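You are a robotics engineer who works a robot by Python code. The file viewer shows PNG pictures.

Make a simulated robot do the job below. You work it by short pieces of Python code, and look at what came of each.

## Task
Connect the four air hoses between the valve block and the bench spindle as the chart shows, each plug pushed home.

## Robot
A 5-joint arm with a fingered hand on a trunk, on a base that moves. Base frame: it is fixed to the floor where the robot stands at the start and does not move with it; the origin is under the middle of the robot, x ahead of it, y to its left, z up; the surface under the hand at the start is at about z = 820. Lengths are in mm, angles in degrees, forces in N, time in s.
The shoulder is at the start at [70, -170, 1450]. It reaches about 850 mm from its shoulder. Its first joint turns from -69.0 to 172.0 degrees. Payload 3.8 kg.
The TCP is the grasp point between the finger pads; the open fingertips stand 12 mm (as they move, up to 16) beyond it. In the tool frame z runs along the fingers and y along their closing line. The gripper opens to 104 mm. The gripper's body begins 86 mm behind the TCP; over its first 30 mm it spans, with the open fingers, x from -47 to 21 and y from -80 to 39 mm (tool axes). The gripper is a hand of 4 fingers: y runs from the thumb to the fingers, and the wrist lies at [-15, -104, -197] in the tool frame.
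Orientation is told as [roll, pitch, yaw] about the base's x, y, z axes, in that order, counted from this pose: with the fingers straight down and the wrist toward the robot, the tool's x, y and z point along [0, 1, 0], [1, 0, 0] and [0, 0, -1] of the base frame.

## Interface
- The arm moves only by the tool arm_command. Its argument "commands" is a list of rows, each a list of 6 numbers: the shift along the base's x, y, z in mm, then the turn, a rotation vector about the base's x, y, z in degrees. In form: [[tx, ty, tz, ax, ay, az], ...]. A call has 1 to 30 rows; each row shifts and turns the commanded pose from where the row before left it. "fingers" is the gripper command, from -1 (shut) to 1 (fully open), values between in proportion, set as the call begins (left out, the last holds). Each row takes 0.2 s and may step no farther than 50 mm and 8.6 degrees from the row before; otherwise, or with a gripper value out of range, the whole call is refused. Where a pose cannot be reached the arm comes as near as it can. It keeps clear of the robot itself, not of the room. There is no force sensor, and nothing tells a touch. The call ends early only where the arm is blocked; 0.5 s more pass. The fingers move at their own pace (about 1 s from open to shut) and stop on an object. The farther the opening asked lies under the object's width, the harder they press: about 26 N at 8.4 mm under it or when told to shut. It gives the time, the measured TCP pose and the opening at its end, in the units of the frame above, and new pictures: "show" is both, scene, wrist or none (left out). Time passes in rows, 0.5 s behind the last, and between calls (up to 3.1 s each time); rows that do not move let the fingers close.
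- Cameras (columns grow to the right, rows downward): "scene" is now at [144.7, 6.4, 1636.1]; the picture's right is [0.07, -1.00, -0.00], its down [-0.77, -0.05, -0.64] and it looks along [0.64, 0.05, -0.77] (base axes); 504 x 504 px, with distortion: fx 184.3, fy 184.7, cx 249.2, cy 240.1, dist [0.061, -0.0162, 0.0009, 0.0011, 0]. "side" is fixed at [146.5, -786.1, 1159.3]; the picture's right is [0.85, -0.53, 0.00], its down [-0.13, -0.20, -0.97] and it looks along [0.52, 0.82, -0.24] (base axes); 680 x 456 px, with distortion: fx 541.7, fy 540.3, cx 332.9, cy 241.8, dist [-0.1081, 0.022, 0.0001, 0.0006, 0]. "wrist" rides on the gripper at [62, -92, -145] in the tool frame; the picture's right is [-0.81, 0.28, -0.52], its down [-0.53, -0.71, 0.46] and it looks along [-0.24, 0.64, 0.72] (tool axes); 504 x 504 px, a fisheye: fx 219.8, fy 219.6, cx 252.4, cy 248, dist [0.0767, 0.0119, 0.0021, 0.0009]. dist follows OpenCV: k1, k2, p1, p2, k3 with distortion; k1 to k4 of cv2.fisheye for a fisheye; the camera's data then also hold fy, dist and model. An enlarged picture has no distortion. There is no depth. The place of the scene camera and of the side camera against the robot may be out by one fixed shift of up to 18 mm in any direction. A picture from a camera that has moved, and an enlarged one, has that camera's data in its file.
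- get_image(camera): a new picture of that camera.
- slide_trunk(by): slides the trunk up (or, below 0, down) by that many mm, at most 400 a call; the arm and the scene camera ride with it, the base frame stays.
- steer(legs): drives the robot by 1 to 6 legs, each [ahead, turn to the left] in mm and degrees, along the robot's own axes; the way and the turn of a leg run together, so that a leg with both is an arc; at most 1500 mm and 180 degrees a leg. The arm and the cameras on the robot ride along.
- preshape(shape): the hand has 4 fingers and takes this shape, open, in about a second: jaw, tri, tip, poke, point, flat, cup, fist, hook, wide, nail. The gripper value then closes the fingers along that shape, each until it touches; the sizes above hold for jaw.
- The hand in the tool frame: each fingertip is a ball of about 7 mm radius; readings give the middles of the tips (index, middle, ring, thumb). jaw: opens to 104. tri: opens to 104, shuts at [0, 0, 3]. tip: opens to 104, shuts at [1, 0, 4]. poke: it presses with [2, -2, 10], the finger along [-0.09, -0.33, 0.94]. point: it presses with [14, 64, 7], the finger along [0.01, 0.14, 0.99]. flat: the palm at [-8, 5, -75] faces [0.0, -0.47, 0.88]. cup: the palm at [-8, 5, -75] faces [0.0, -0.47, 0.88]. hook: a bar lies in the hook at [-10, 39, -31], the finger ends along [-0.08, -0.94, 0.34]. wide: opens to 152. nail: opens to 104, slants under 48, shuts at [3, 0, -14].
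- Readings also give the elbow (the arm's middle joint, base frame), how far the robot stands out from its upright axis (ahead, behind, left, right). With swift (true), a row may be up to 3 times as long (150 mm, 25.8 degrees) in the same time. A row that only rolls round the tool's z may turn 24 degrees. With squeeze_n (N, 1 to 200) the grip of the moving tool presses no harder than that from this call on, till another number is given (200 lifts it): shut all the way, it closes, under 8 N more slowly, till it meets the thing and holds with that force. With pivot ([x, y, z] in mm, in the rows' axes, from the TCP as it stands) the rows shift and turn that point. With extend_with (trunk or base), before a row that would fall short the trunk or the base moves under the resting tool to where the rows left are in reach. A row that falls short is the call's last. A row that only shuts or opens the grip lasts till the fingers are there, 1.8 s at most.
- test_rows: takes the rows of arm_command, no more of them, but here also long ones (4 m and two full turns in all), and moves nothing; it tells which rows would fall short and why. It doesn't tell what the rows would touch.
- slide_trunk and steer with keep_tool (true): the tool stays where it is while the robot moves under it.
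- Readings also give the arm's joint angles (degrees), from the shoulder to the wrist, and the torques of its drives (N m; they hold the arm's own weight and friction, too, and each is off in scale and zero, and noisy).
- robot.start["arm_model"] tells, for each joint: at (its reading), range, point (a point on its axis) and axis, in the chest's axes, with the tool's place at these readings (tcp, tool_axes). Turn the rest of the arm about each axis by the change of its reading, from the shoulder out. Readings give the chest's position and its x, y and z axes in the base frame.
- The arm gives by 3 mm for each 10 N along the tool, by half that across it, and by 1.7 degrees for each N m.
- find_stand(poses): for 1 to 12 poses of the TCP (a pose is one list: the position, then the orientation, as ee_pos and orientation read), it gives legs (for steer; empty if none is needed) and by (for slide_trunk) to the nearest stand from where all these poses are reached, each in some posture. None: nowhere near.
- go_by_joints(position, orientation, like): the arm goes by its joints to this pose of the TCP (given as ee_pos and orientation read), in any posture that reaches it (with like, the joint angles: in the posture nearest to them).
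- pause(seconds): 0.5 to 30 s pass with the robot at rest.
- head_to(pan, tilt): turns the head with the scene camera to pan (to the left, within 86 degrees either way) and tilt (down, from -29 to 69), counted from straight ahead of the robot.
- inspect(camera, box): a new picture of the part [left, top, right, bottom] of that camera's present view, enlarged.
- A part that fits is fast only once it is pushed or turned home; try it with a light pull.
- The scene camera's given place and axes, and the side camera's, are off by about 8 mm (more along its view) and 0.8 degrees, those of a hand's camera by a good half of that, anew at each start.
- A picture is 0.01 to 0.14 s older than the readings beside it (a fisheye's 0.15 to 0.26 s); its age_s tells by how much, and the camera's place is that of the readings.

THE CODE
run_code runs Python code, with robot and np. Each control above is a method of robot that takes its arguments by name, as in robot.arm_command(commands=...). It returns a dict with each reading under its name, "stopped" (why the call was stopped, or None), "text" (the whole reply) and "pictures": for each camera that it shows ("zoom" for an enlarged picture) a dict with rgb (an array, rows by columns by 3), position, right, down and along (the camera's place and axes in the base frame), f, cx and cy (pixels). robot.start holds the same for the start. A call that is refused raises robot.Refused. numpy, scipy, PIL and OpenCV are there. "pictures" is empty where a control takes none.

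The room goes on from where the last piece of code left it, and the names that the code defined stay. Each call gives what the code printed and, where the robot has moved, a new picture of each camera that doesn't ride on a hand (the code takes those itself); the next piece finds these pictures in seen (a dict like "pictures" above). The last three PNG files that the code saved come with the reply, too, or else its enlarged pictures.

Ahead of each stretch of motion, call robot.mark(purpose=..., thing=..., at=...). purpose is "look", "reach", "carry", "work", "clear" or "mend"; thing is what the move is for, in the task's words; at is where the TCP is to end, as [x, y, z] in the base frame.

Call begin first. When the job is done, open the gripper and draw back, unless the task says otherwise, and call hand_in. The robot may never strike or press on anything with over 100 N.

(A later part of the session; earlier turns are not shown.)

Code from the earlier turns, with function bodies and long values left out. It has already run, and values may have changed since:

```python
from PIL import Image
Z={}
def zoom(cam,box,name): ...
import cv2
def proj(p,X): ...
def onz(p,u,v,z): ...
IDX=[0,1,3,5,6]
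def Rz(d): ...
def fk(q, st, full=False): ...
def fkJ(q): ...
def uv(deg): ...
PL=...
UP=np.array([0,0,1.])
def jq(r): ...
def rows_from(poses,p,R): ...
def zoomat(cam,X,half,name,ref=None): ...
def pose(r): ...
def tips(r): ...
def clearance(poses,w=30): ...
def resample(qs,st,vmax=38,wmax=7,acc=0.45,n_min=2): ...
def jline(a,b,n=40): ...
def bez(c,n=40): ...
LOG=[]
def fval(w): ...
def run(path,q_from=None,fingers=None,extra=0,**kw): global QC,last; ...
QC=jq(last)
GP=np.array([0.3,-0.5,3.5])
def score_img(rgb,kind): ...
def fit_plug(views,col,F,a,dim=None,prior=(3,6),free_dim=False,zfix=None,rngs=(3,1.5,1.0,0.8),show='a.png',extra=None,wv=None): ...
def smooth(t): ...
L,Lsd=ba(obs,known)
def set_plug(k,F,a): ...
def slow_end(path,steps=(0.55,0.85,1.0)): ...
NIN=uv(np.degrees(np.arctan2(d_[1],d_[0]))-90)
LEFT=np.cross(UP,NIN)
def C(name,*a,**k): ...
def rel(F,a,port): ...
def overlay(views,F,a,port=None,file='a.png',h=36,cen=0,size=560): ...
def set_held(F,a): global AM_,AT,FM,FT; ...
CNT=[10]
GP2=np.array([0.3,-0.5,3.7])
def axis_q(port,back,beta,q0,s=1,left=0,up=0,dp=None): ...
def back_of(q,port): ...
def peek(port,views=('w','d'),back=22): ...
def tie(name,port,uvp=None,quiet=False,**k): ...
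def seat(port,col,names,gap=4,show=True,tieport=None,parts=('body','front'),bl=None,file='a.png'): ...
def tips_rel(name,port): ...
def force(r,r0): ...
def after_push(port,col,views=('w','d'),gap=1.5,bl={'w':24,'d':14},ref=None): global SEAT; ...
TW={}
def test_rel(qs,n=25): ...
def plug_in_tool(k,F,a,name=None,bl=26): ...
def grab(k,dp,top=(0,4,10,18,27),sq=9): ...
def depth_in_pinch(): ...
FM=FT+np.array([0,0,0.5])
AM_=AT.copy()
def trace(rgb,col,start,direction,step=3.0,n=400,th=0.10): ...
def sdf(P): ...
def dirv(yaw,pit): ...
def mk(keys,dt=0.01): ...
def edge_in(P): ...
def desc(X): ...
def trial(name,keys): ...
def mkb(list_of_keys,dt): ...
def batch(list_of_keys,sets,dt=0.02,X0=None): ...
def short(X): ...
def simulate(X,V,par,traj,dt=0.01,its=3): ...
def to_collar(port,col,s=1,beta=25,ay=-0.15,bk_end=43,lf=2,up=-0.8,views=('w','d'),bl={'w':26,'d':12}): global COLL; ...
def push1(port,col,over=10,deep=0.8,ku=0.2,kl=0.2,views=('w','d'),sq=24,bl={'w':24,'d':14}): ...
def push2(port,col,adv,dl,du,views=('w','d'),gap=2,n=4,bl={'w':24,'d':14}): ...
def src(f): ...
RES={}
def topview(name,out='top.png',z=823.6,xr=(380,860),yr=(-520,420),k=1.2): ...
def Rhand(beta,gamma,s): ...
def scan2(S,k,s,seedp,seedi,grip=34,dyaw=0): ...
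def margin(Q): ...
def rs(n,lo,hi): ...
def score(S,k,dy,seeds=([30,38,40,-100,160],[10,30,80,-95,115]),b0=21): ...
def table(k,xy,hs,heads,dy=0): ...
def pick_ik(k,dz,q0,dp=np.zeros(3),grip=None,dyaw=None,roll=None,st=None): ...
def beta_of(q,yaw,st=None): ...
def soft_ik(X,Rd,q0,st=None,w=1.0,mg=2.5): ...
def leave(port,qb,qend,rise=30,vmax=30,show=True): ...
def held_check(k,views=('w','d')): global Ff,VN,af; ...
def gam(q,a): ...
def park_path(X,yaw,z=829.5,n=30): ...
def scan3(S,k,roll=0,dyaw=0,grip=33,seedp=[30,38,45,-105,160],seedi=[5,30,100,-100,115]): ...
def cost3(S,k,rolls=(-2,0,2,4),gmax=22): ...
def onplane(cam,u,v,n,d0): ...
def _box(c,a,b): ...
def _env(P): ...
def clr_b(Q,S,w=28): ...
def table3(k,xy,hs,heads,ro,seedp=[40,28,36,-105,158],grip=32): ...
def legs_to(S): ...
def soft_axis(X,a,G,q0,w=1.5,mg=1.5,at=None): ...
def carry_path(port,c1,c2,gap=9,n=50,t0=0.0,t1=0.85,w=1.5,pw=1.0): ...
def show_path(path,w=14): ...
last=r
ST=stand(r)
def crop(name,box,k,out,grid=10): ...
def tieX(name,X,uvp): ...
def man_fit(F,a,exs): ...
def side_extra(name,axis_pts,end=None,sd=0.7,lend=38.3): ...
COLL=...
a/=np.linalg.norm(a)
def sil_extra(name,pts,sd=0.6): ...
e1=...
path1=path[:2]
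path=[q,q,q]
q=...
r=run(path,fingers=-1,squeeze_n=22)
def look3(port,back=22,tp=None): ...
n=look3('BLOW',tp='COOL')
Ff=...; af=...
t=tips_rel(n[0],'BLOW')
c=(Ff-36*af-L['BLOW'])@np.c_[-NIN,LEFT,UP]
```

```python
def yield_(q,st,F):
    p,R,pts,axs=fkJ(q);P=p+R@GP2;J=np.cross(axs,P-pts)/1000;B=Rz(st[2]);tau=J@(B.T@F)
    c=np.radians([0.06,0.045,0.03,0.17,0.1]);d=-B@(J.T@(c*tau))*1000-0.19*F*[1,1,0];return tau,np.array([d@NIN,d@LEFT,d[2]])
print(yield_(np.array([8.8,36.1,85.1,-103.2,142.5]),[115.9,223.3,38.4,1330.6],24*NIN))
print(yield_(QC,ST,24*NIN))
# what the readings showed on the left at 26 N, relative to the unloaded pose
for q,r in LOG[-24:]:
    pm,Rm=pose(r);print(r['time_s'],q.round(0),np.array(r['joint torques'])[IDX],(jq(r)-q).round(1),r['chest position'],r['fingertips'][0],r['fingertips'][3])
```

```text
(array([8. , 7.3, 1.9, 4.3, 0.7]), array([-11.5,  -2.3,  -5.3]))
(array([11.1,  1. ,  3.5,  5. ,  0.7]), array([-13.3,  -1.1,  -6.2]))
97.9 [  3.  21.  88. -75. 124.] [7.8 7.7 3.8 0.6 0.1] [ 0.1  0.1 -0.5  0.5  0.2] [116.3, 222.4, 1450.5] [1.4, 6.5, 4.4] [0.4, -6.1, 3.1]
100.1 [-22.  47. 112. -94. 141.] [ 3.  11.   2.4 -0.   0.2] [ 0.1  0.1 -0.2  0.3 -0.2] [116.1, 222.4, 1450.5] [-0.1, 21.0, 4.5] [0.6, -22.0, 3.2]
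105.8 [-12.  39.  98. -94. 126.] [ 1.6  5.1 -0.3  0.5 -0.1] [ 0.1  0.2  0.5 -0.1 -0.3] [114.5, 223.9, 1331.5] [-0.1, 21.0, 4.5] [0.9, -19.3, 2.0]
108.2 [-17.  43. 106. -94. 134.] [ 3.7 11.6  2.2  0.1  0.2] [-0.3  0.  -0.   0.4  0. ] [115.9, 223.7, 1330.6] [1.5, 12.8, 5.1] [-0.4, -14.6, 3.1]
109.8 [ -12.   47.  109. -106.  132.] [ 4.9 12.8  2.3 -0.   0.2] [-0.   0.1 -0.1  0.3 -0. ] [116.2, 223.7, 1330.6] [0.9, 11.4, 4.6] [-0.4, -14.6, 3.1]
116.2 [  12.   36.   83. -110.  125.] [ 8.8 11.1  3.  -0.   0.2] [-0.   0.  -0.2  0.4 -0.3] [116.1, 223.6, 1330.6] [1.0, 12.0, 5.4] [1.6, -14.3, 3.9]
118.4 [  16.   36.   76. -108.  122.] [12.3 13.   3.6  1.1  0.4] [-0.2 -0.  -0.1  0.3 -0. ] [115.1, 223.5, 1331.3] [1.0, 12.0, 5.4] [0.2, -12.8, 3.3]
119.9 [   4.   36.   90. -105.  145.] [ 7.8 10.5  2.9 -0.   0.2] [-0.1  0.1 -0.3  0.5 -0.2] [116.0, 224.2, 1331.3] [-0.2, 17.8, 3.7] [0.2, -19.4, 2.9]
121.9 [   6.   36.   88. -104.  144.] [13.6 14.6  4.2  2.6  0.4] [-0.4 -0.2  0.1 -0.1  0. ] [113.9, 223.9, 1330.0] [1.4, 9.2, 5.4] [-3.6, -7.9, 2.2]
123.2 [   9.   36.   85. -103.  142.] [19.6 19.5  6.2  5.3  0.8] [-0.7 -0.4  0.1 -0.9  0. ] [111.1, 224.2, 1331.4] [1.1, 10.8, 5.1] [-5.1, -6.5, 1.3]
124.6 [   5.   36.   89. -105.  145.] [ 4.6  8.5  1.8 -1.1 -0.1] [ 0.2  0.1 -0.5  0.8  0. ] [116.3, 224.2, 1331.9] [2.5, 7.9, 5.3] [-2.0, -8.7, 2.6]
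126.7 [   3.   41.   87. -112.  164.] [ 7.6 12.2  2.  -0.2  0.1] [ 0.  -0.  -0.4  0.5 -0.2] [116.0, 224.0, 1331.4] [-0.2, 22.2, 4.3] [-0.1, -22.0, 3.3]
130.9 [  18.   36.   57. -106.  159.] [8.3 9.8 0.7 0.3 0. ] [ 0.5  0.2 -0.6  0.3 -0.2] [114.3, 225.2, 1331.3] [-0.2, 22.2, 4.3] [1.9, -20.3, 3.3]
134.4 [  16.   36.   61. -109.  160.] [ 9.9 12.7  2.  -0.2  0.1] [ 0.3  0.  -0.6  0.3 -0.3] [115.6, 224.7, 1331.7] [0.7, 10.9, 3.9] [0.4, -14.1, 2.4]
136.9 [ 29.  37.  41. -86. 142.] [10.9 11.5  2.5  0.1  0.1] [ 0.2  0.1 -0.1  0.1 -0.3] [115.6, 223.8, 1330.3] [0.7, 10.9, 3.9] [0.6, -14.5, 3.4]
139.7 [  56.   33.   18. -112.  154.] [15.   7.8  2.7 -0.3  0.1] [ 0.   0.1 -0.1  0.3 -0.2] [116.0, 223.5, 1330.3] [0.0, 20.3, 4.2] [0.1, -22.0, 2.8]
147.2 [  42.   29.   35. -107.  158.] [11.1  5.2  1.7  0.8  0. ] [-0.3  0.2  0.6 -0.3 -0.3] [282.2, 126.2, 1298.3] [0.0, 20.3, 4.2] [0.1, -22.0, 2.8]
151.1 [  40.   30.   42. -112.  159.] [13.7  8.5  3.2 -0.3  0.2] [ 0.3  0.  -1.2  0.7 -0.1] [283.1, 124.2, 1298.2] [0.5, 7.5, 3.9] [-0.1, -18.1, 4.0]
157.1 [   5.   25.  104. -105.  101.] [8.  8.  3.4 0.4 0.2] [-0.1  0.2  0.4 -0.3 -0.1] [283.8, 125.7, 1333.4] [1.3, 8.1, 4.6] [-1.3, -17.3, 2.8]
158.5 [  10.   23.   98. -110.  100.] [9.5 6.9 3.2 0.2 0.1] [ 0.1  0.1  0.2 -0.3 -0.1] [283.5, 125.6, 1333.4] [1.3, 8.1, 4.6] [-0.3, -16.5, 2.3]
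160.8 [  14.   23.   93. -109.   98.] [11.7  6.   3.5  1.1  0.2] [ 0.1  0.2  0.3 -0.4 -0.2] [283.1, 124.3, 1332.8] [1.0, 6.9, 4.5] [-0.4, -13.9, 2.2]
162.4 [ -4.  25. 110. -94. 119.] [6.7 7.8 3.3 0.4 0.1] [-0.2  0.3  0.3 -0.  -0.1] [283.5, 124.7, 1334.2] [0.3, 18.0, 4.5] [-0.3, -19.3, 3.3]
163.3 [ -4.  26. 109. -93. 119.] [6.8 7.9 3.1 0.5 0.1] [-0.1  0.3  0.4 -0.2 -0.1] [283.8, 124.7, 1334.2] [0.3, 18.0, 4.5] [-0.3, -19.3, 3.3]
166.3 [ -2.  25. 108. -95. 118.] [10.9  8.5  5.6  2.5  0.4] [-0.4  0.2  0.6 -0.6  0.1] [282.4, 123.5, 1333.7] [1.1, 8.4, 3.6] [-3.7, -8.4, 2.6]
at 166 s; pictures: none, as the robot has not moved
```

```python
def status(port,col,gap,tp=None,bl=(24,8)):
    global Ff,af,SEAT
    n=look3(port,tp=tp)
    Ff,af,d=fit_plug({n[0]:dict(body_len=bl[0],part=('body','front')),n[1]:dict(body_len=bl[1],part=('body','front'))},col,L[port]-gap*NIN,NIN,prior=(4,6),rngs=(3,1.5,1,0.8),show=None,extra=lambda F,a:((F+a*(-(F-L[port])@NIN)-L[port])@np.c_[LEFT,UP])/0.3)
    rel(Ff,af,port);overlay(n,Ff,af,port,cen=-12);t=tips_rel(n[0],port);c=(Ff-36*af-L[port])@np.c_[-NIN,LEFT,UP]
    print('tips',t.round(1).tolist(),'mid',t.mean(0),'collar',c,'cmd',back_of(QC,port),'force',force(last,COLL['r0'])[0]);SEAT=dict(gap=-(Ff-L[port])@NIN,c=c,mid=t.mean(0));return n
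def push3(port,adv,dl,du,n=4,**kw):
    b=back_of(QC,port);path=[];q=QC
    for t in np.arange(1,n+1)/n: q=axis_q(port,b[0]-adv*t,COLL['at'],q,left=b[1]+dl*min(1,1.5*t),up=b[2]+du*t);path.append(q)
    return run(path,**kw)
r=push3('BLOW',8,3.0,-0.5,n=4,squeeze_n=24);n=status('BLOW','b',4.5,'COOL')
```

```text
t 167.4 stopped None ee [732.6, -229.1, 875.3] [21.6, 17.5, -104.1] w 0.0 meas-cmd [-4.7 -1.6  2.1] [-0.3, 0.65, -0.27] dq [-0.4  0.2  0.5 -0.9  0.1] chest [282.9, 123.2, 1333.7]
  tips [1.2, 8.5, 5.0] [-4.6, -8.5, 1.8] torq [12.5  6.7  5.9  2.8  0.3]
{"joints allow a turn about the tool's z of": [0.0, 0.0]}
tie d_56 COOL score 180 shift [-0.  -0.1 -0.3]
tie w56 BLOW score 83 shift [-0.2  2.  -0.5]
fit F [765.11, -229.2, 870.4] yaw -3.8 pitch 2.0 sd [0.09, 0.05, 0.1, 0.31, 1.09] {'w56': (29, 0.21), 'd_56': (10, 0.2)} 
tip: gap -14.1 left 0.5 up 0.3 | yaw 0.8 pitch 2.0 | front gap 1.5 | tool [26.7 -6.  18.1] [0.906, -0.181, 0.382]
tips [[32.6, -7.5, -2.4], [36.4, 9.3, 3.5]] mid [34.5  0.9  0.6] collar [37.5 -0.2 -1.4] cmd [27.5  1.  -0.4] force [9.4 5.4 2. ]
at 167 s; pictures: scene, side, a.png
```

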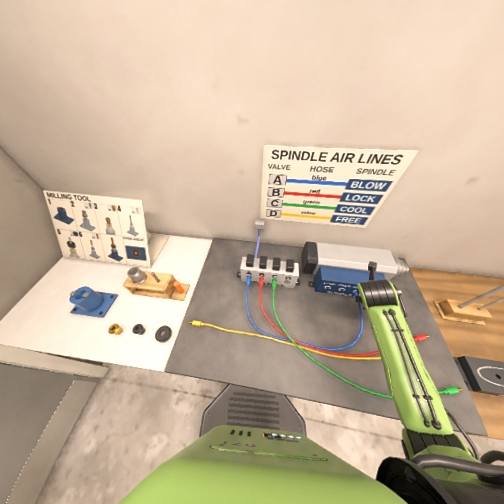

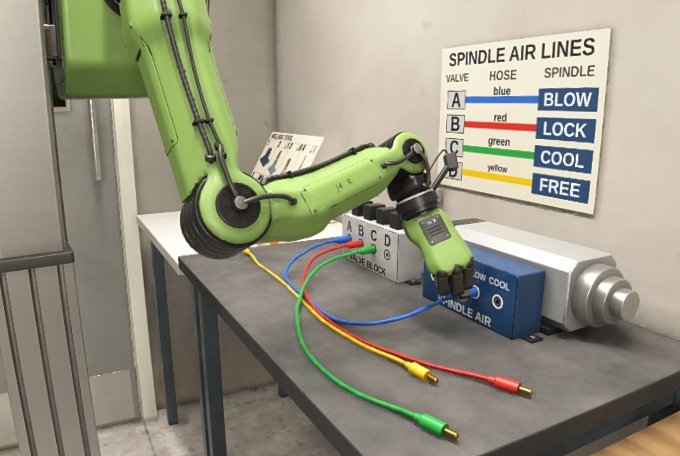

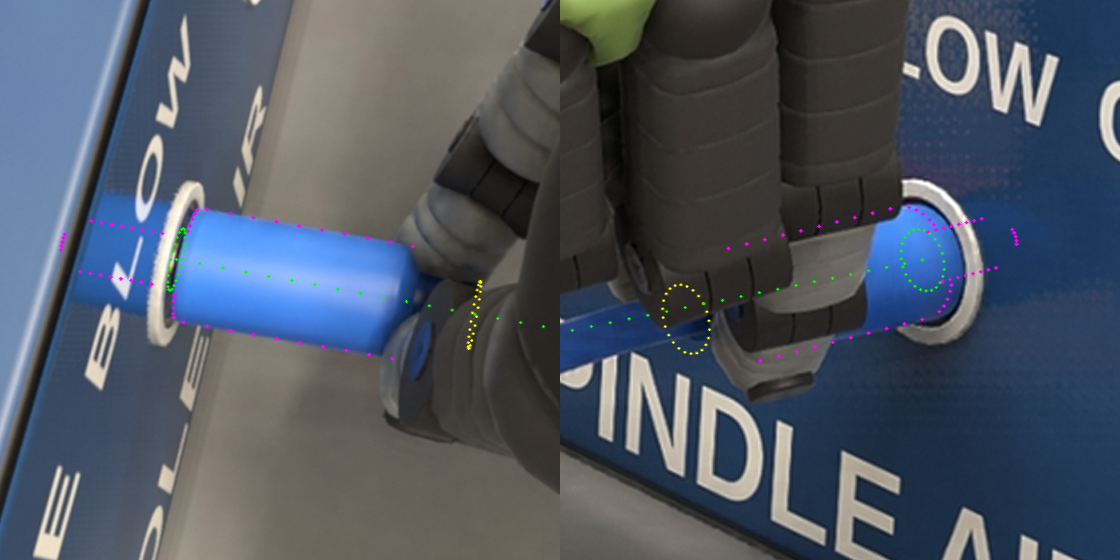

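```python
def pull(port,col,lf,up,b_free=34,tp=None):
    b=back_of(QC,port);path=[];q=QC
    for t in (0.5,1): q=axis_q(port,b[0]+(b_free-b[0])*t,COLL['at'],q,left=b[1]+(lf-b[1])*t,up=b[2]+(up-b[2])*t);path.append(q)
    for bk in (b_free+3.5,b_free+6): q=axis_q(port,bk,COLL['at'],q,left=lf,up=up-0.3*(bk-b_free));path.append(q)
    robot.mark(purpose='work',thing=f'light pull on the plug in port {port}',at=fk(path[-1],ST)[0].round(0).tolist())
    r=run(path,fingers=-1,squeeze_n=14);return status(port,col,0.2,tp)
n0=n;n=pull('BLOW','b',-1.5,-1.2,34,'COOL')
tiles=[]
for nm in (n0[0],n[0],n0[1],n[1]):
    cam=C(nm);c=proj(cam,L['BLOW']-3*NIN)[0];sc=cam['f']/((L['BLOW']-cam['position'])@cam['along']);k=350/(30*sc)
    tiles.append(cv2.warpAffine(Z[nm]['rgb'],np.array([[k,0,175-k*c[0]],[0,k,175-k*c[1]]]),(350,350),flags=cv2.INTER_CUBIC))
Image.fromarray(np.hstack(tiles)).save('b.png')
```

```text
t 168.7 stopped None ee [728.7, -230.3, 873.4] [22.6, 17.3, -103.6] w 0.0 meas-cmd [ 4.1 -1.4  2.8] [-0.2, -0.28, -0.07] dq [ 0.2  0.2  0.2 -0.   0.1] chest [284.7, 124.6, 1333.1]
  tips [3.1, 8.3, 5.4] [-0.6, -8.9, 2.5] torq [ 3.9  7.7  2.7 -0.7 -0.1]
{"joints allow a turn about the tool's z of": [0.0, 0.0]}
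tie d_57 COOL score 180 shift [-0.  -0.1 -0.3]
tie w57 BLOW score 84 shift [ 0.3  2.4 -0.5]
fit F [766.61, -229.6, 870.58] yaw -3.9 pitch 2.8 sd [0.07, 0.05, 0.07, 0.26, 0.68] {'w57': (24, 0.26), 'd_57': (26, 0.5)} 
tip: gap -15.6 left 0.2 up 0.8 | yaw 0.7 pitch 2.8 | front gap -0.0 | tool [31.7 -8.3 19.2] [0.907, -0.176, 0.381]
tips [[33.8, -8.8, -3.8], [35.8, 7.8, 2.5]] mid [34.8 -0.5 -0.7] collar [36.  -0.4 -1.8] cmd [40.  -1.5 -3. ] force [-6.3  0.8  1.1]
at 169 s; pictures: scene, side, a.png, b.png
```

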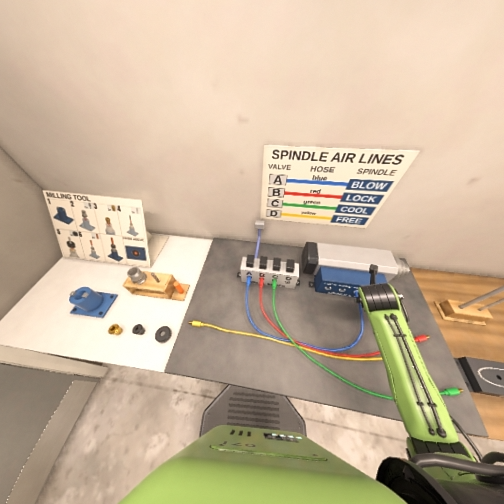

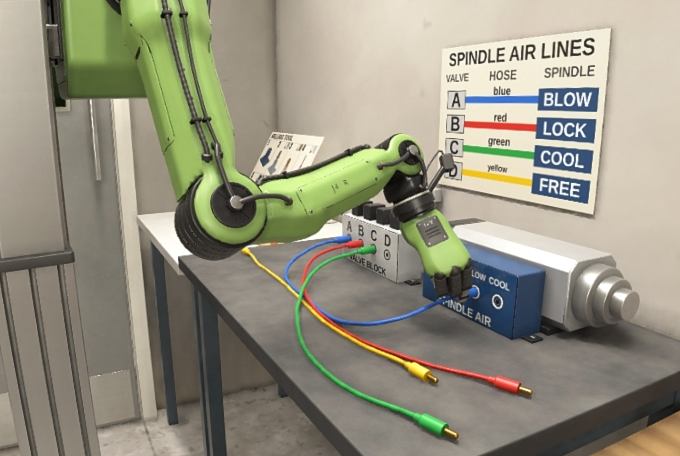

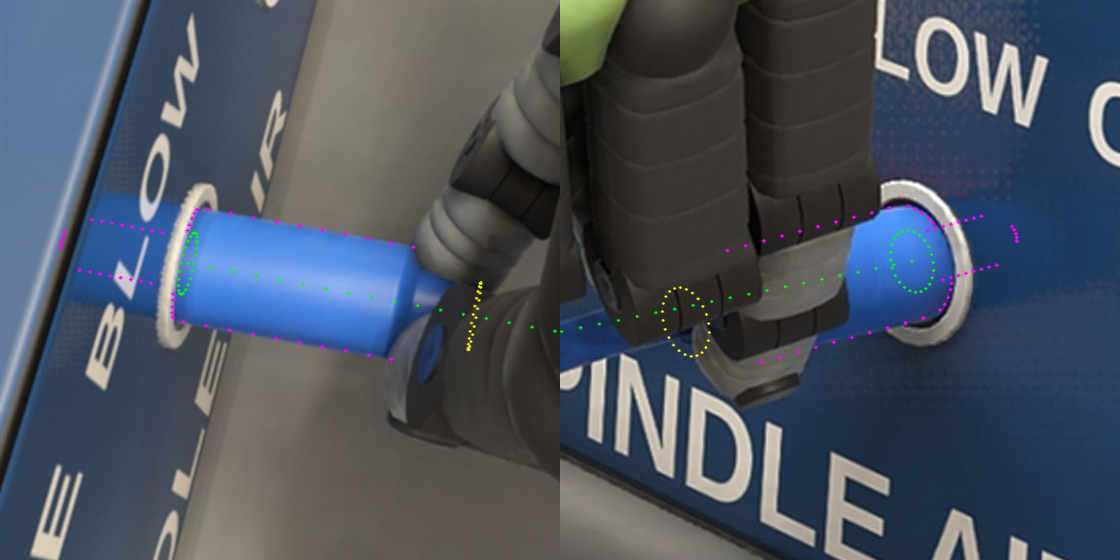

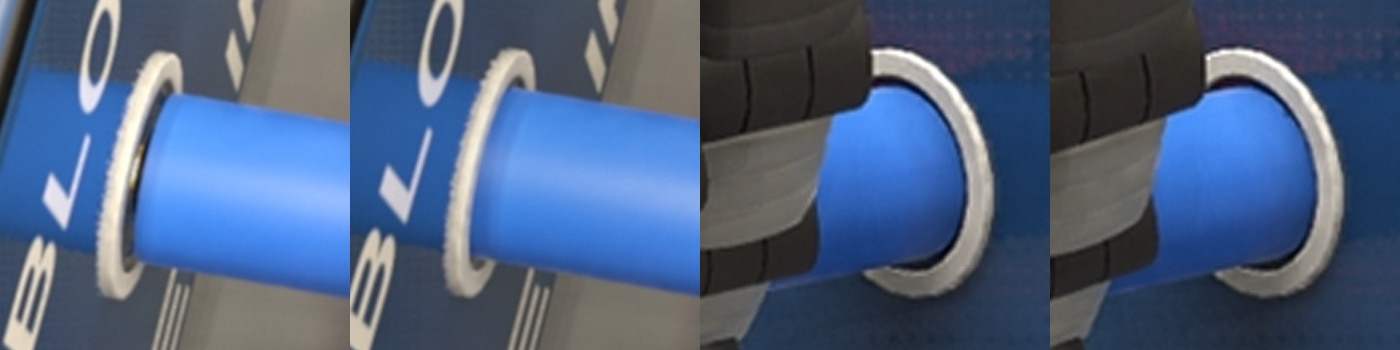

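```python
DONE=['A','B','C','BLOW']
zoom('side',[395,345,545,446],'d_r2');zoom('side',[230,215,590,456],'d_all2');topview('d_all2')
```

```text
d_r2 4.24 times; it has an f, cx and cy of its own 2299.0 -257.0 -441.6 (455, 680, 3)
d_all2 1.81 times; it has an f, cx and cy of its own 981.8 192.6 49.8 (455, 680, 3)
at 169 s; pictures: d_r2.png, d_all2.png, top.png
```

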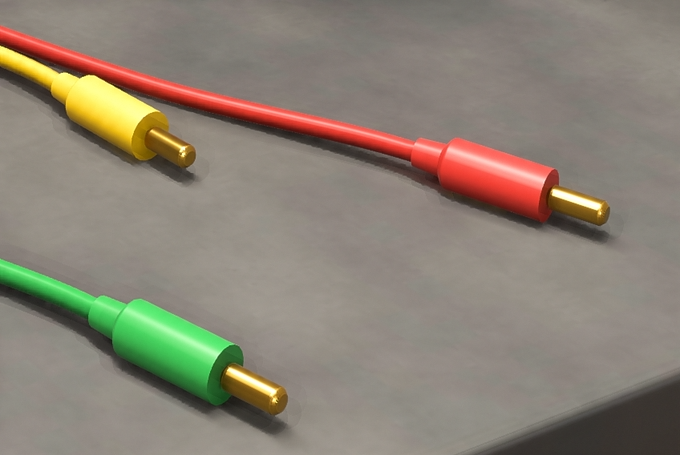

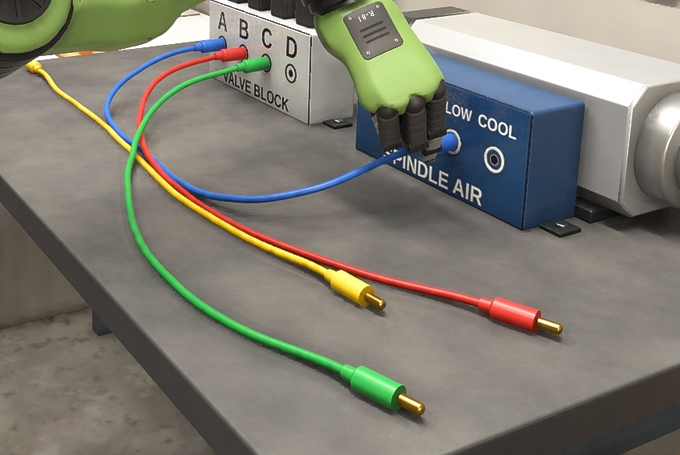

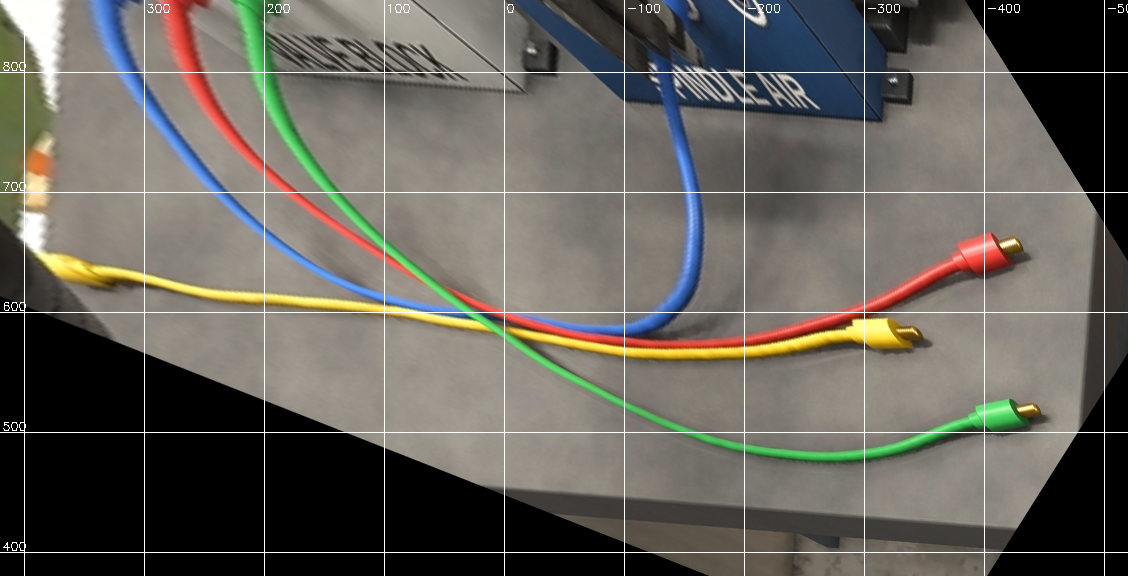

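```python
def fit_loose(k,n,ut,ub):
    t=onz(C(n),*ut,828.4);b=onz(C(n),*ub,828.4);a=(t-b)/np.linalg.norm(t-b)
    F,a,d=fit_plug({n:dict(body_len=27,part=('pin','tip','body'))},k[0],t-15.0*a,a,prior=(4,8),zfix=828.4,show=None);RES[k]=(F,a);set_plug(k,F+[-1.8,-3,0],a)
fit_loose('rR','d_r2',(602,213),(418,152));fit_loose('yR','d_r2',(187,155),(60,87));fit_loose('gR','d_r2',(278,400),(100,314))
for ro in (-2,0,2): table3('rR',(283,124.3),(1310,1333,1355,1380),range(-6,3,2),ro,seedp=[20,30,58,-108,155],grip=31)
```

```text
fit F [644.9, -419.77, 828.4] yaw -72.2 pitch -0.0 sd [0.1, 0.12, 0.05, 0.36, 0.11] {'d_r2': (41, 0.11)} 
fit F [575.94, -336.73, 828.4] yaw -88.2 pitch -0.0 sd [0.1, 0.14, 0.05, 0.36, 0.11] {'d_r2': (32, 0.23)} 
fit F [511.19, -434.7, 828.4] yaw -78.2 pitch -0.0 sd [0.07, 0.1, 0.05, 0.25, 0.11] {'d_r2': (41, 0.06)} 
rR (283, 124.3) roll -2 headings [-6, -4, -2, 0, 2]  beta/gamma/margin/q4/clr
   1310  -5/nan/  0/ 47/ 62 |          -          |          -          |  17/ 25/  0/ 72/ 43 |  22/ 24/  1/ 75/ 42 |
   1333          -          |   2/ 28/  4/ 52/ 53 |   9/ 26/  4/ 60/ 47 |  15/ 25/  4/ 66/ 44 |  20/ 25/  5/ 69/ 43 |
   1355          -          |          -          |   6/ 27/  8/ 52/ 49 |  12/ 25/  8/ 59/ 45 |  17/ 25/  9/ 63/ 43 |
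   1380          -          |          -          |          -          |   9/ 26/ 14/ 48/ 47 |  14/ 25/ 14/ 54/ 44 |
rR (283, 124.3) roll 0 headings [-6, -4, -2, 0, 2]  beta/gamma/margin/q4/clr
   1310          -          |          -          |  16/ 27/  1/ 72/ 49 |  20/ 26/  1/ 75/ 48 |  25/ 25/  2/ 78/ 48 |
   1333   1/ 30/  4/ 51/ 60 |   8/ 28/  4/ 60/ 54 |  13/ 27/  5/ 66/ 50 |  18/ 26/  5/ 70/ 48 |  23/ 25/  6/ 72/ 48 |
   1355          -          |   5/ 28/  9/ 52/ 56 |  11/ 27/  9/ 59/ 51 |  16/ 26/  9/ 63/ 49 |  20/ 25/ 10/ 67/ 48 |
   1380          -          |          -          |   8/ 27/ 14/ 48/ 54 |  13/ 26/ 14/ 54/ 50 |  18/ 25/ 14/ 58/ 48 |
rR (283, 124.3) roll 2 headings [-6, -4, -2, 0, 2]  beta/gamma/margin/q4/clr
   1310   9/ 29/  1/ 67/ 59 |  14/ 28/  1/ 72/ 55 |  19/ 27/  2/ 75/ 53 |  23/ 26/  3/ 78/ 53 |  27/ 26/  3/ 80/ 53 |
   1333   7/ 30/  5/ 60/ 60 |  12/ 28/  5/ 66/ 56 |  17/ 27/  6/ 70/ 54 |  21/ 26/  6/ 73/ 53 |  25/ 26/  7/ 75/ 53 |
   1355   4/ 30/  9/ 52/ 63 |  10/ 28/  9/ 59/ 58 |  15/ 27/ 10/ 64/ 55 |  19/ 26/ 10/ 67/ 53 |  23/ 26/ 11/ 70/ 53 |
   1380          -          |   7/ 29/ 15/ 49/ 60 |  12/ 27/ 15/ 55/ 56 |  17/ 27/ 15/ 59/ 54 |  21/ 26/ 14/ 62/ 53 |
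at 169 s; pictures: none, as the robot has not moved
```

```python
def go_next(port,k,seed,dp,dz=-2.0,hb=75,rise=30,vmax=30,w=28,h=20):
    b=back_of(QC,port);q0=axis_q(port,b[0]-3,COLL['at'],QC,left=b[1],up=b[2]+1);p,R=fk(q0,ST);v=-R[:,2]+0.5*UP;v/=np.linalg.norm(v);X=p+R@GP
    X1=X+24*v;qa=soft_ik(X1,R,q0);qa2=soft_ik(X1+rise*(v+0.7*UP)/1.6,R,qa)
    q1=pick_ik(k,h,seed,dp);p1,R1=fk(q1,ST);qb=soft_ik(p1+R1@GP+(hb-h)*UP,R1,q1)
    d=jline(q0,qa,6)[:-1]+list(bez([qa,qa2,qb,q1],50));q=q1
    for z in np.linspace(h,dz,10)[1:]: q=pick_ik(k,z,q,dp);d.append(q)
    path=np.r_[[q0,q0],slow_end(resample(d,ST,vmax=vmax,wmax=7.5),(0.7,1.0))];ps=[fk(q,ST) for q in path]
    print(len(path),[(p+R@GP).round(0).tolist() for p,R in ps],clearance(ps[2:],w),path[-1],'beta',beta_of(path[-1],PL[k][1]))
    t=robot.test_rows(commands=rows_from(ps,*fk(QC,ST))[:30])['text'].split('\n')[0];print(t);return path,t.startswith('every') and len(path)<=30
GRIP=33.;TW['rR']=(0,1.5);dp=np.array([0,-0.8,0.3])
path,ok=go_next('BLOW','rR',[10,30,70,-109,150],dp,dz=-2.0)
```

```text
15 [[730.0, -228.0, 869.0], [730.0, -228.0, 869.0], [727.0, -229.0, 878.0], [720.0, -235.0, 897.0], [711.0, -259.0, 899.0], [702.0, -284.0, 896.0], [693.0, -308.0, 892.0], [682.0, -332.0, 888.0], [672.0, -355.0, 883.0], [660.0, -377.0, 877.0], [648.0, -396.0, 869.0], [639.0, -407.0, 854.0], [638.0, -405.0, 835.0], [638.0, -405.0, 828.0], [638.0, -405.0, 826.0]] {'spin': (28.8, 0, 0), 'table': (-2.0, 12, 1), 'plugBLOW': (9.0, 0, 0)} [  10.2   33.4   72.1 -108.8  155.3] beta 20.305812350396025
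every row is in reach
at 169 s; pictures: scene, side
```

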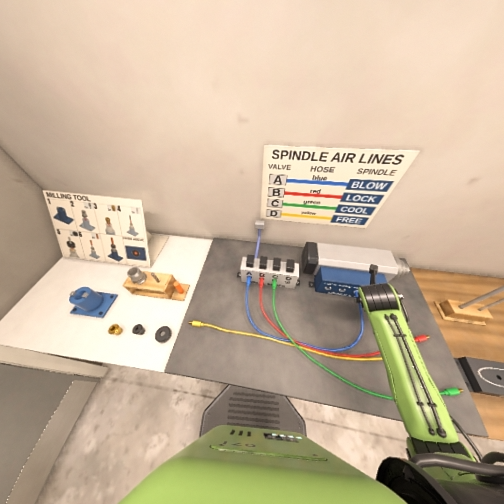

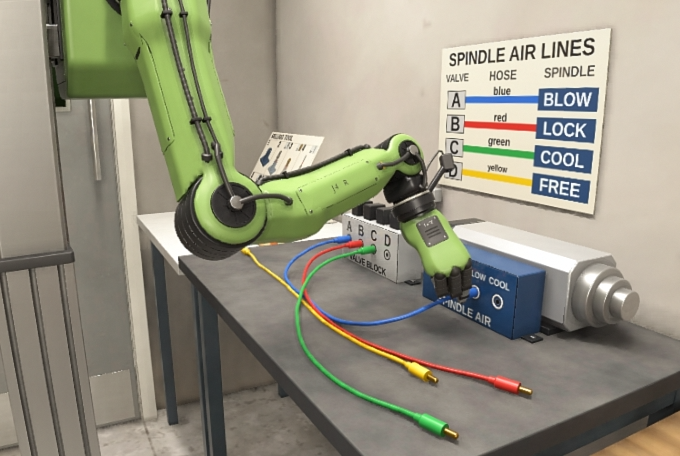

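```python
robot.mark(purpose='reach',thing='free plug of the red hose',at=fk(path[-1],ST)[0].round(0).tolist())
r=run(path,fingers=fval(28))
def prepick(k):
    CNT[0]+=1;i=CNT[0];tip,yaw=PL[k];a=uv(yaw);F=np.array(tip)-15.65*a+0.4*UP
    import io,contextlib,os
    with contextlib.redirect_stdout(io.StringIO()): zoomat('wrist',[F-6*a],55,f'w{i}');zoomat('side',[F-8*a],60,f'd_{i}')
    for n in (f'w{i}',f'd_{i}'): os.remove(n+'.png')
    F,a,d=fit_plug({f'w{i}':dict(body_len=12)},k[0],F,a,prior=(4,8),zfix=828.4,show=None);overlay([f'w{i}',f'd_{i}'],F,a,None,cen=-10)
    t=tips(last)[[0,3]]-F;n_=np.cross(UP,a);print('tips (behind front, left of axis, z)',np.c_[-t@a,t@n_,t[:,2]+F[2]].round(1).tolist());return F,a
Fp,ap=prepick('rR')
```

```text
t 172.0 stopped None ee [637.2, -404.2, 831.5] [20.2, 1.4, -161.9] w 30.4 meas-cmd [0.4 0.  2.6] [0.07, 0.13, 0.3] dq [-0.   0.3  0.4 -0.4 -0.3] chest [282.9, 125.0, 1335.5]
  tips [1.3, 21.7, 3.5] [-0.7, -23.2, 3.0] torq [7.3 9.3 2.2 0.  0. ]
{"joints allow a turn about the tool's z of": [0.0, 0.0]}
fit F [645.44, -422.37, 828.4] yaw -72.1 pitch -0.1 sd [0.04, 0.04, 0.05, 0.19, 0.11] {'w58': (51, 0.48)} 
tips (behind front, left of axis, z) [[17.3, -23.9, 828.1], [19.5, 21.0, 829.0]]
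at 172 s; pictures: scene, side, a.png
```

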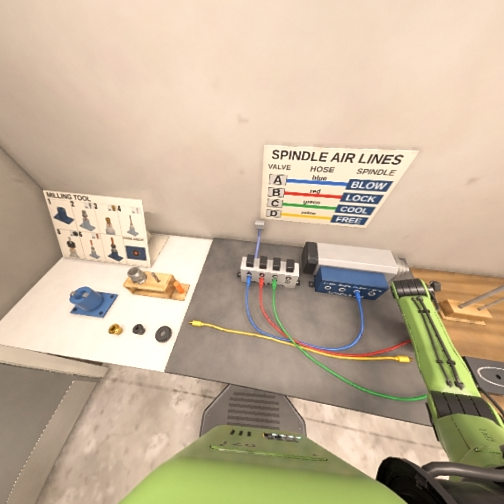

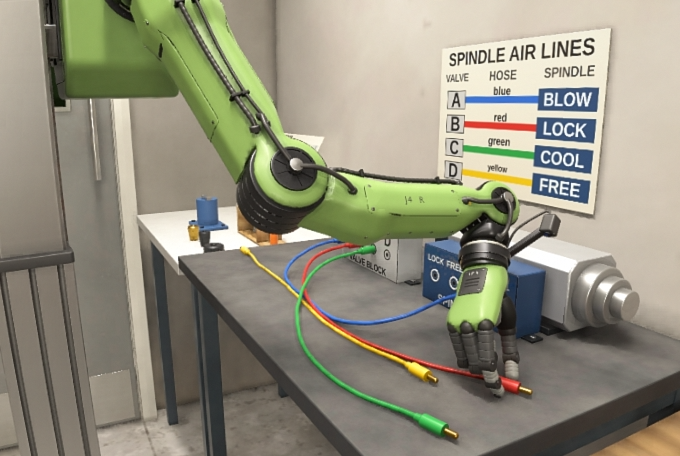

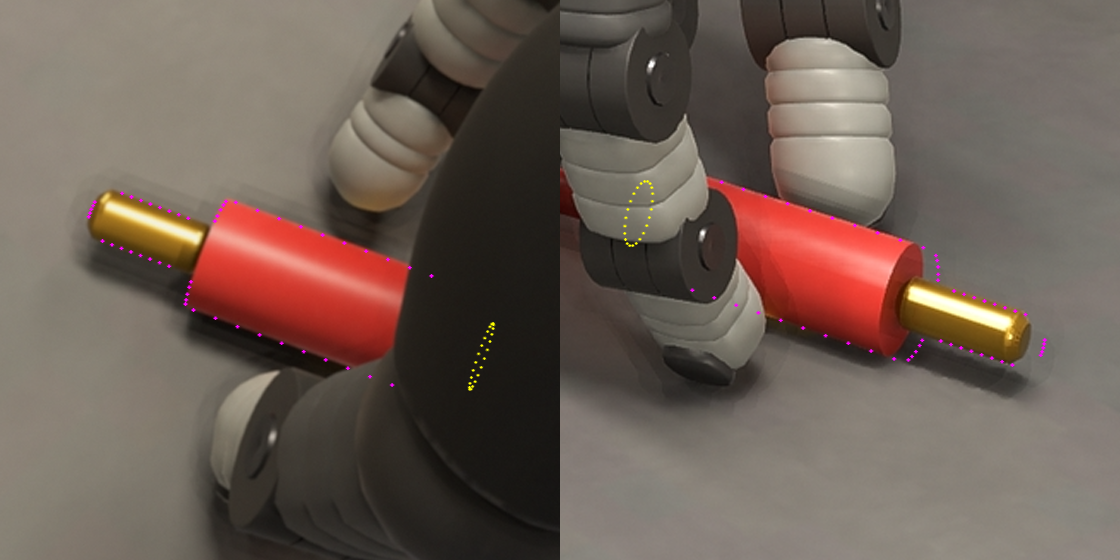

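```python
def grab(k,dp,top=(0,4,10,18),sq=9,press=-2.8):
    q=pick_ik(k,press,QC,dp);path=[q]*5
    for z in top: q=pick_ik(k,z,q,dp);path.append(q)
    return run(path,fingers=-1,squeeze_n=sq)
robot.mark(purpose='carry',thing='red hose plug to port LOCK',at=(L['LOCK']-42*NIN).round(0).tolist())
r=grab('rR',dp,top=(0,4,10,17),sq=10);held_check('rR',views=('w','d'));depth_in_pinch()
```

```text
t 174.2 stopped None ee [637.4, -403.7, 850.9] [21.8, 1.2, -162.2] w 9.5 meas-cmd [0.6 0.4 3.1] [0.08, 0.34, -0.0] dq [ 0.3  0.1  0.  -0.5 -0.4] chest [283.3, 124.5, 1335.4]
  tips [1.6, 10.9, 4.9] [-0.3, -13.9, 2.5] torq [ 8.1 11.9  2.4 -0.2  0.1]
{"joints allow a turn about the tool's z of": [0.0, 0.0]}
fit F [644.31, -422.02, 848.38] yaw -70.6 pitch 3.3 sd [0.02, 0.03, 0.02, 0.15, 0.17] {'w59': (51, 0.25), 'd_59': (41, 0.09)} 
tool [17.2 -0.9  9.6] [0.948, -0.029, 0.318]
grip 17.6 behind the front; axis beyond the tips by 0.3; tips 25.0 apart
at 174 s; pictures: scene, side, a.png
```

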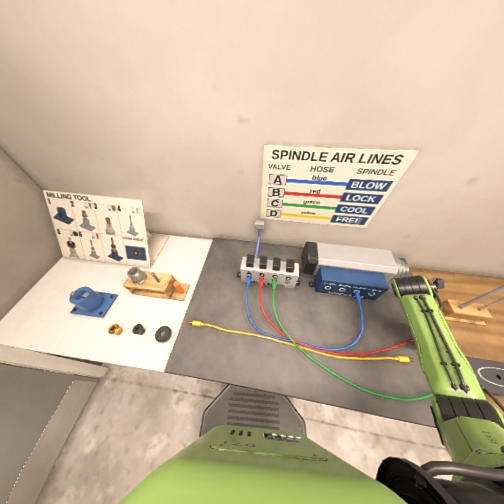

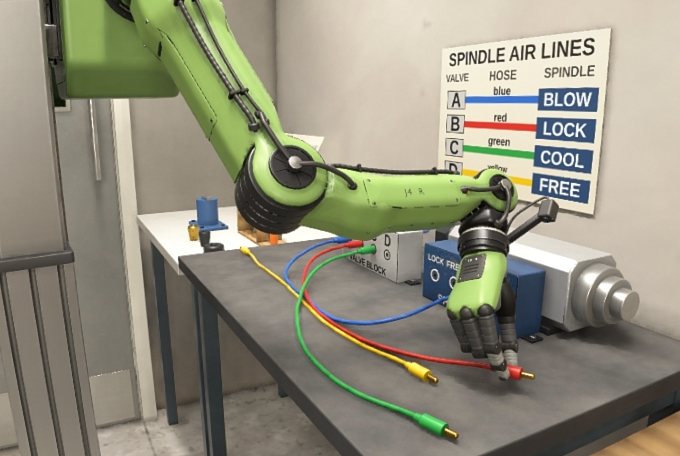

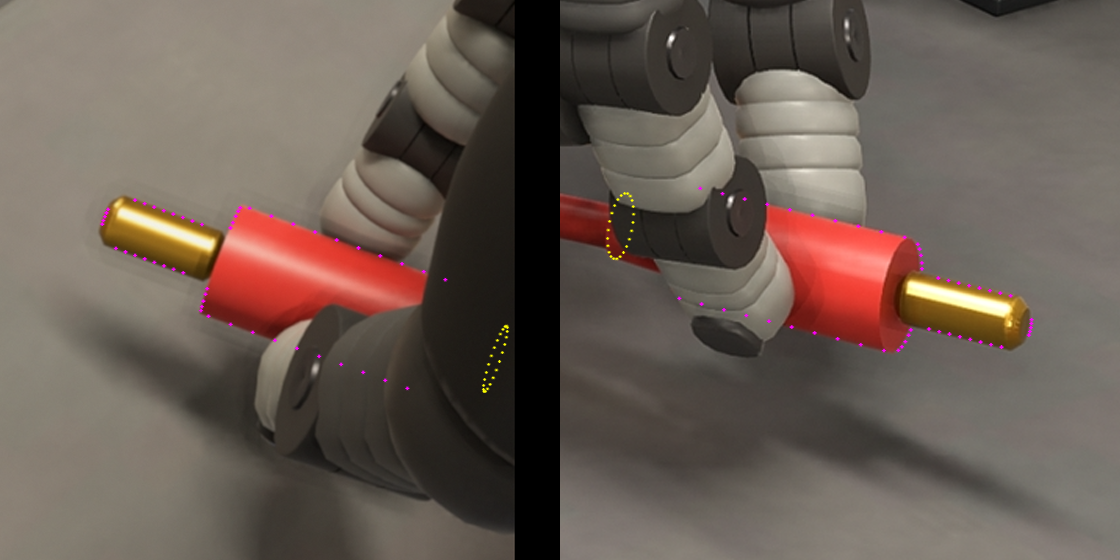

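```python
def carry_path(port,c1,c2,gap=9,n=50,t0=0.0,t1=0.85,w=1.5,bump=0,pend=0,yend=0):
    p,R=fk(QC,ST);G=FM-18*AM_;G0=p+R@G;a0=R@AM_;y1=np.degrees(np.arctan2(NIN[1],NIN[0]))+yend;a3=uv(y1)+np.radians(pend)*UP;G3=L[port]-gap*NIN-(15.65+18)*a3
    Ps=bez([G0,*[G0+np.array(c) for c in c1],*[G3+np.array(c) for c in c2],G3],n);y0=np.degrees(np.arctan2(a0[1],a0[0]));out=[QC];q=QC
    for i in range(1,n+1):
        u=np.clip((i/n-t0)/(t1-t0),0,1);s=0.5*smooth(u)+0.5*u;v=i/n;a=uv(y0+(y1-y0)*s)+UP*(a0[2]*(1-v)+np.radians(pend)*v+np.radians(bump)*np.sin(np.pi*v));a/=np.linalg.norm(a)
        q=soft_axis(Ps[i],a,G,q,w);out.append(q)
    return out
set_held(Ff,af);print(FM,AM_)
d=carry_path('LOCK',[[0,45,45.],[10,170,55]],[[-85,5,22.]],gap=9,t0=0.0,t1=0.72,bump=7,pend=-1)
path=slow_end(resample(d,ST,vmax=20,wmax=5.5),(0.7,1.0));ok=show_path(path)
```

```text
[18.1 -1.7  6.8] [ 0.9 -0.   0.3]
[ 638. -402.  850.] yaw -70 pitch 4 roll 2 [   8.   35.   79. -112.  156.] {'table': 20.0} tip 155
[ 639. -394.  857.] yaw -68 pitch 4 roll 3 [   6.   35.   83. -113.  156.] {'table': 26.1} tip 150
[ 639. -382.  864.] yaw -64 pitch 5 roll 4 [   3.   35.   89. -113.  156.] {} tip 143
[ 640. -368.  870.] yaw -60 pitch 6 roll 5 [   0.   35.   95. -113.  155.] {} tip 131
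[ 640. -352.  876.] yaw -55 pitch 7 roll 7 [  -3.   35.  101. -112.  153.] {} tip 119
[ 641. -337.  880.] yaw -50 pitch 7 roll 9 [  -6.   35.  106. -110.  152.] {} tip 108
[ 642. -321.  883.] yaw -46 pitch 8 roll 10 [  -9.   35.  110. -108.  150.] {} tip 98
[ 643. -306.  886.] yaw -41 pitch 8 roll 12 [ -11.   35.  114. -106.  148.] {} tip 92
[ 645. -289.  888.] yaw -36 pitch 8 roll 13 [ -13.   35.  117. -104.  146.] {} tip 88
[ 646. -273.  890.] yaw -31 pitch 8 roll 14 [ -15.   34.  120. -102.  143.] {} tip 71
[ 648. -256.  892.] yaw -26 pitch 8 roll 15 [-16.  33. 122. -99. 139.] {} tip 54
[ 651. -238.  892.] yaw -21 pitch 8 roll 16 [-17.  32. 124. -97. 135.] {'plugBLOW': 24.4} tip 38
[ 654. -219.  892.] yaw -16 pitch 8 roll 17 [-17.  30. 125. -96. 130.] {'plugBLOW': 21.5} tip 28
[ 658. -200.  892.] yaw -11 pitch 7 roll 18 [-17.  28. 126. -95. 125.] {'plugBLOW': 17.4} tip 31
[ 664. -182.  891.] yaw -7 pitch 6 roll 19 [-16.  26. 126. -95. 119.] {'plugBLOW': 24.5} tip 43
[ 671. -164.  889.] yaw -5 pitch 5 roll 20 [-14.  23. 125. -95. 115.] {} tip 59
[ 682. -148.  886.] yaw -5 pitch 4 roll 23 [-11.  19. 124. -97. 112.] {} tip 58
[ 695. -136.  881.] yaw -5 pitch 2 roll 24 [ -7.  17. 121. -99. 110.] {} tip 45
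[ 712. -129.  876.] yaw -5 pitch 1 roll 25 [  -3.   15.  117. -100.  109.] {} tip 29
[ 726. -127.  873.] yaw -5 pitch -1 roll 26 [  -0.   14.  113. -101.  108.] {} tip 15
[ 730. -127.  872.] yaw -5 pitch -1 roll 26 [   0.   14.  112. -101.  107.] {} tip 11
[ 732. -127.  871.] yaw -5 pitch -1 roll 26 [   1.   14.  112. -101.  107.] {} tip 9
22 every row is in reach
at 174 s; pictures: scene, side
```

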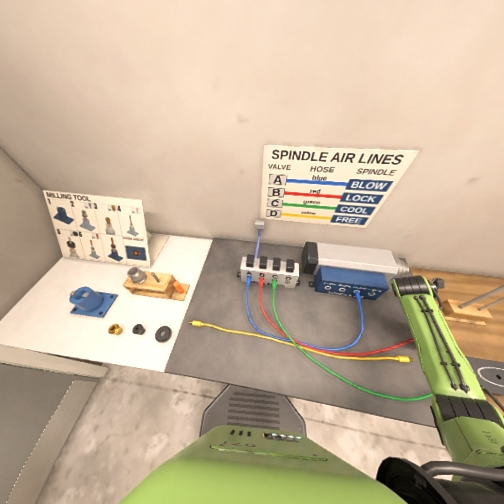

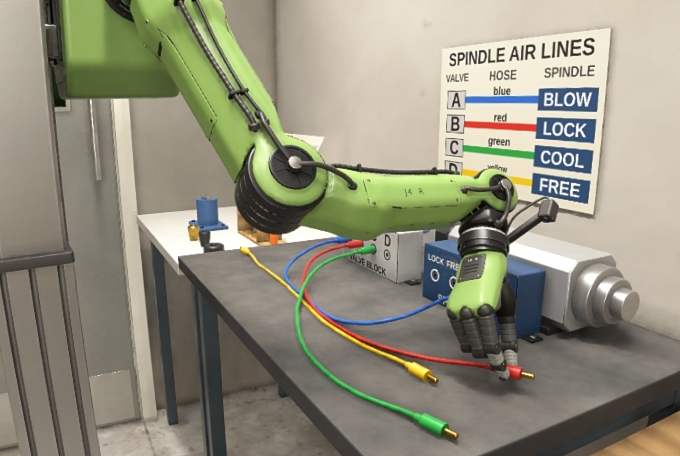

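```python
d=carry_path('LOCK',[[25,45,45.],[75,150,85]],[[-42,-5,32.]],gap=9,t0=0.0,t1=0.78,bump=8,pend=-1)
path=slow_end(resample(d,ST,vmax=20,wmax=5.5),(0.7,1.0));ok=show_path(path)
cl=clearance([fk(q,ST) for q in path],14)
if ok and cl.get('plugBLOW',(99,))[0]>12:
    r=run(path)
    CNT[0]+=1;zoomat('wrist',[L['LOCK']-18*NIN],46,'w60');zoomat('side',[L['LOCK']-30*NIN],56,'d_60');zoomat('scene',[L['LOCK']-25*NIN],42,'s_60')
```

```text
[ 640. -402.  851.] yaw -70 pitch 4 roll 2 [   8.   34.   79. -112.  156.] {'table': 20.4} tip 154
[ 645. -392.  858.] yaw -67 pitch 5 roll 4 [   7.   35.   83. -113.  156.] {'table': 27.6} tip 145
[ 652. -379.  868.] yaw -64 pitch 6 roll 6 [   4.   35.   89. -113.  155.] {} tip 131
[ 658. -364.  876.] yaw -59 pitch 7 roll 8 [   2.   35.   95. -112.  154.] {} tip 114
[ 665. -348.  884.] yaw -54 pitch 7 roll 10 [  -0.   34.  101. -111.  153.] {} tip 96
[ 670. -333.  890.] yaw -50 pitch 8 roll 12 [  -2.   34.  105. -109.  151.] {} tip 80
[ 675. -316.  895.] yaw -45 pitch 9 roll 13 [  -4.   34.  109. -108.  148.] {} tip 65
[ 680. -300.  899.] yaw -40 pitch 9 roll 15 [  -5.   33.  112. -106.  145.] {} tip 54
[ 685. -282.  902.] yaw -35 pitch 9 roll 16 [  -7.   33.  115. -104.  142.] {} tip 49
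[ 689. -265.  905.] yaw -30 pitch 9 roll 17 [  -8.   32.  117. -102.  138.] {} tip 45
[ 693. -246.  906.] yaw -24 pitch 9 roll 17 [  -8.   30.  119. -101.  134.] {'plugBLOW': 29.3} tip 41
[ 696. -227.  906.] yaw -19 pitch 9 roll 18 [ -8.  29. 120. -99. 129.] {'plugBLOW': 25.0} tip 38
[ 700. -207.  905.] yaw -15 pitch 8 roll 19 [ -8.  27. 121. -98. 124.] {'plugBLOW': 19.4} tip 36
[ 703. -188.  903.] yaw -10 pitch 7 roll 20 [ -8.  24. 122. -98. 119.] {'plugBLOW': 24.2} tip 34
[ 707. -169.  899.] yaw -6 pitch 6 roll 21 [ -7.  22. 121. -98. 114.] {} tip 31
[ 711. -152.  893.] yaw -5 pitch 4 roll 22 [ -5.  19. 120. -98. 111.] {} tip 28
[ 718. -136.  884.] yaw -5 pitch 2 roll 25 [  -3.   16.  117. -100.  109.] {} tip 22
[ 727. -128.  875.] yaw -5 pitch -0 roll 26 [  -0.   14.  113. -100.  108.] {} tip 14
[ 731. -127.  872.] yaw -5 pitch -1 roll 26 [   0.   14.  112. -101.  107.] {} tip 10
[ 732. -127.  871.] yaw -5 pitch -1 roll 26 [   1.   14.  112. -101.  107.] {} tip 9
20 every row is in reach
t 178.7 stopped None ee [730.7, -128.4, 872.4] [17.1, 25.8, -96.7] w 0.0 meas-cmd [ 0.2 -0.3  1.2] [-0.25, -0.21, 0.13] dq [-0.2  0.2  0.5 -0.1 -0.1] chest [284.6, 124.7, 1334.3]
  tips [1.6, 6.3, 4.8] [-0.1, -6.5, 3.5] torq [7.2 4.6 3.5 0.5 0.1]
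{"joints allow a turn about the tool's z of": [0.0, -10.0]}
w60 5.13 times;  1127.2 [[264.6, 244.3]]
d_60 6.00 times;  3249.6 [[335.8, 227.5]]
s_60 6.12 times;  1127.1 [[251.0, 264.9]]
at 179 s; pictures: scene, side, w60.png, d_60.png, s_60.png
```

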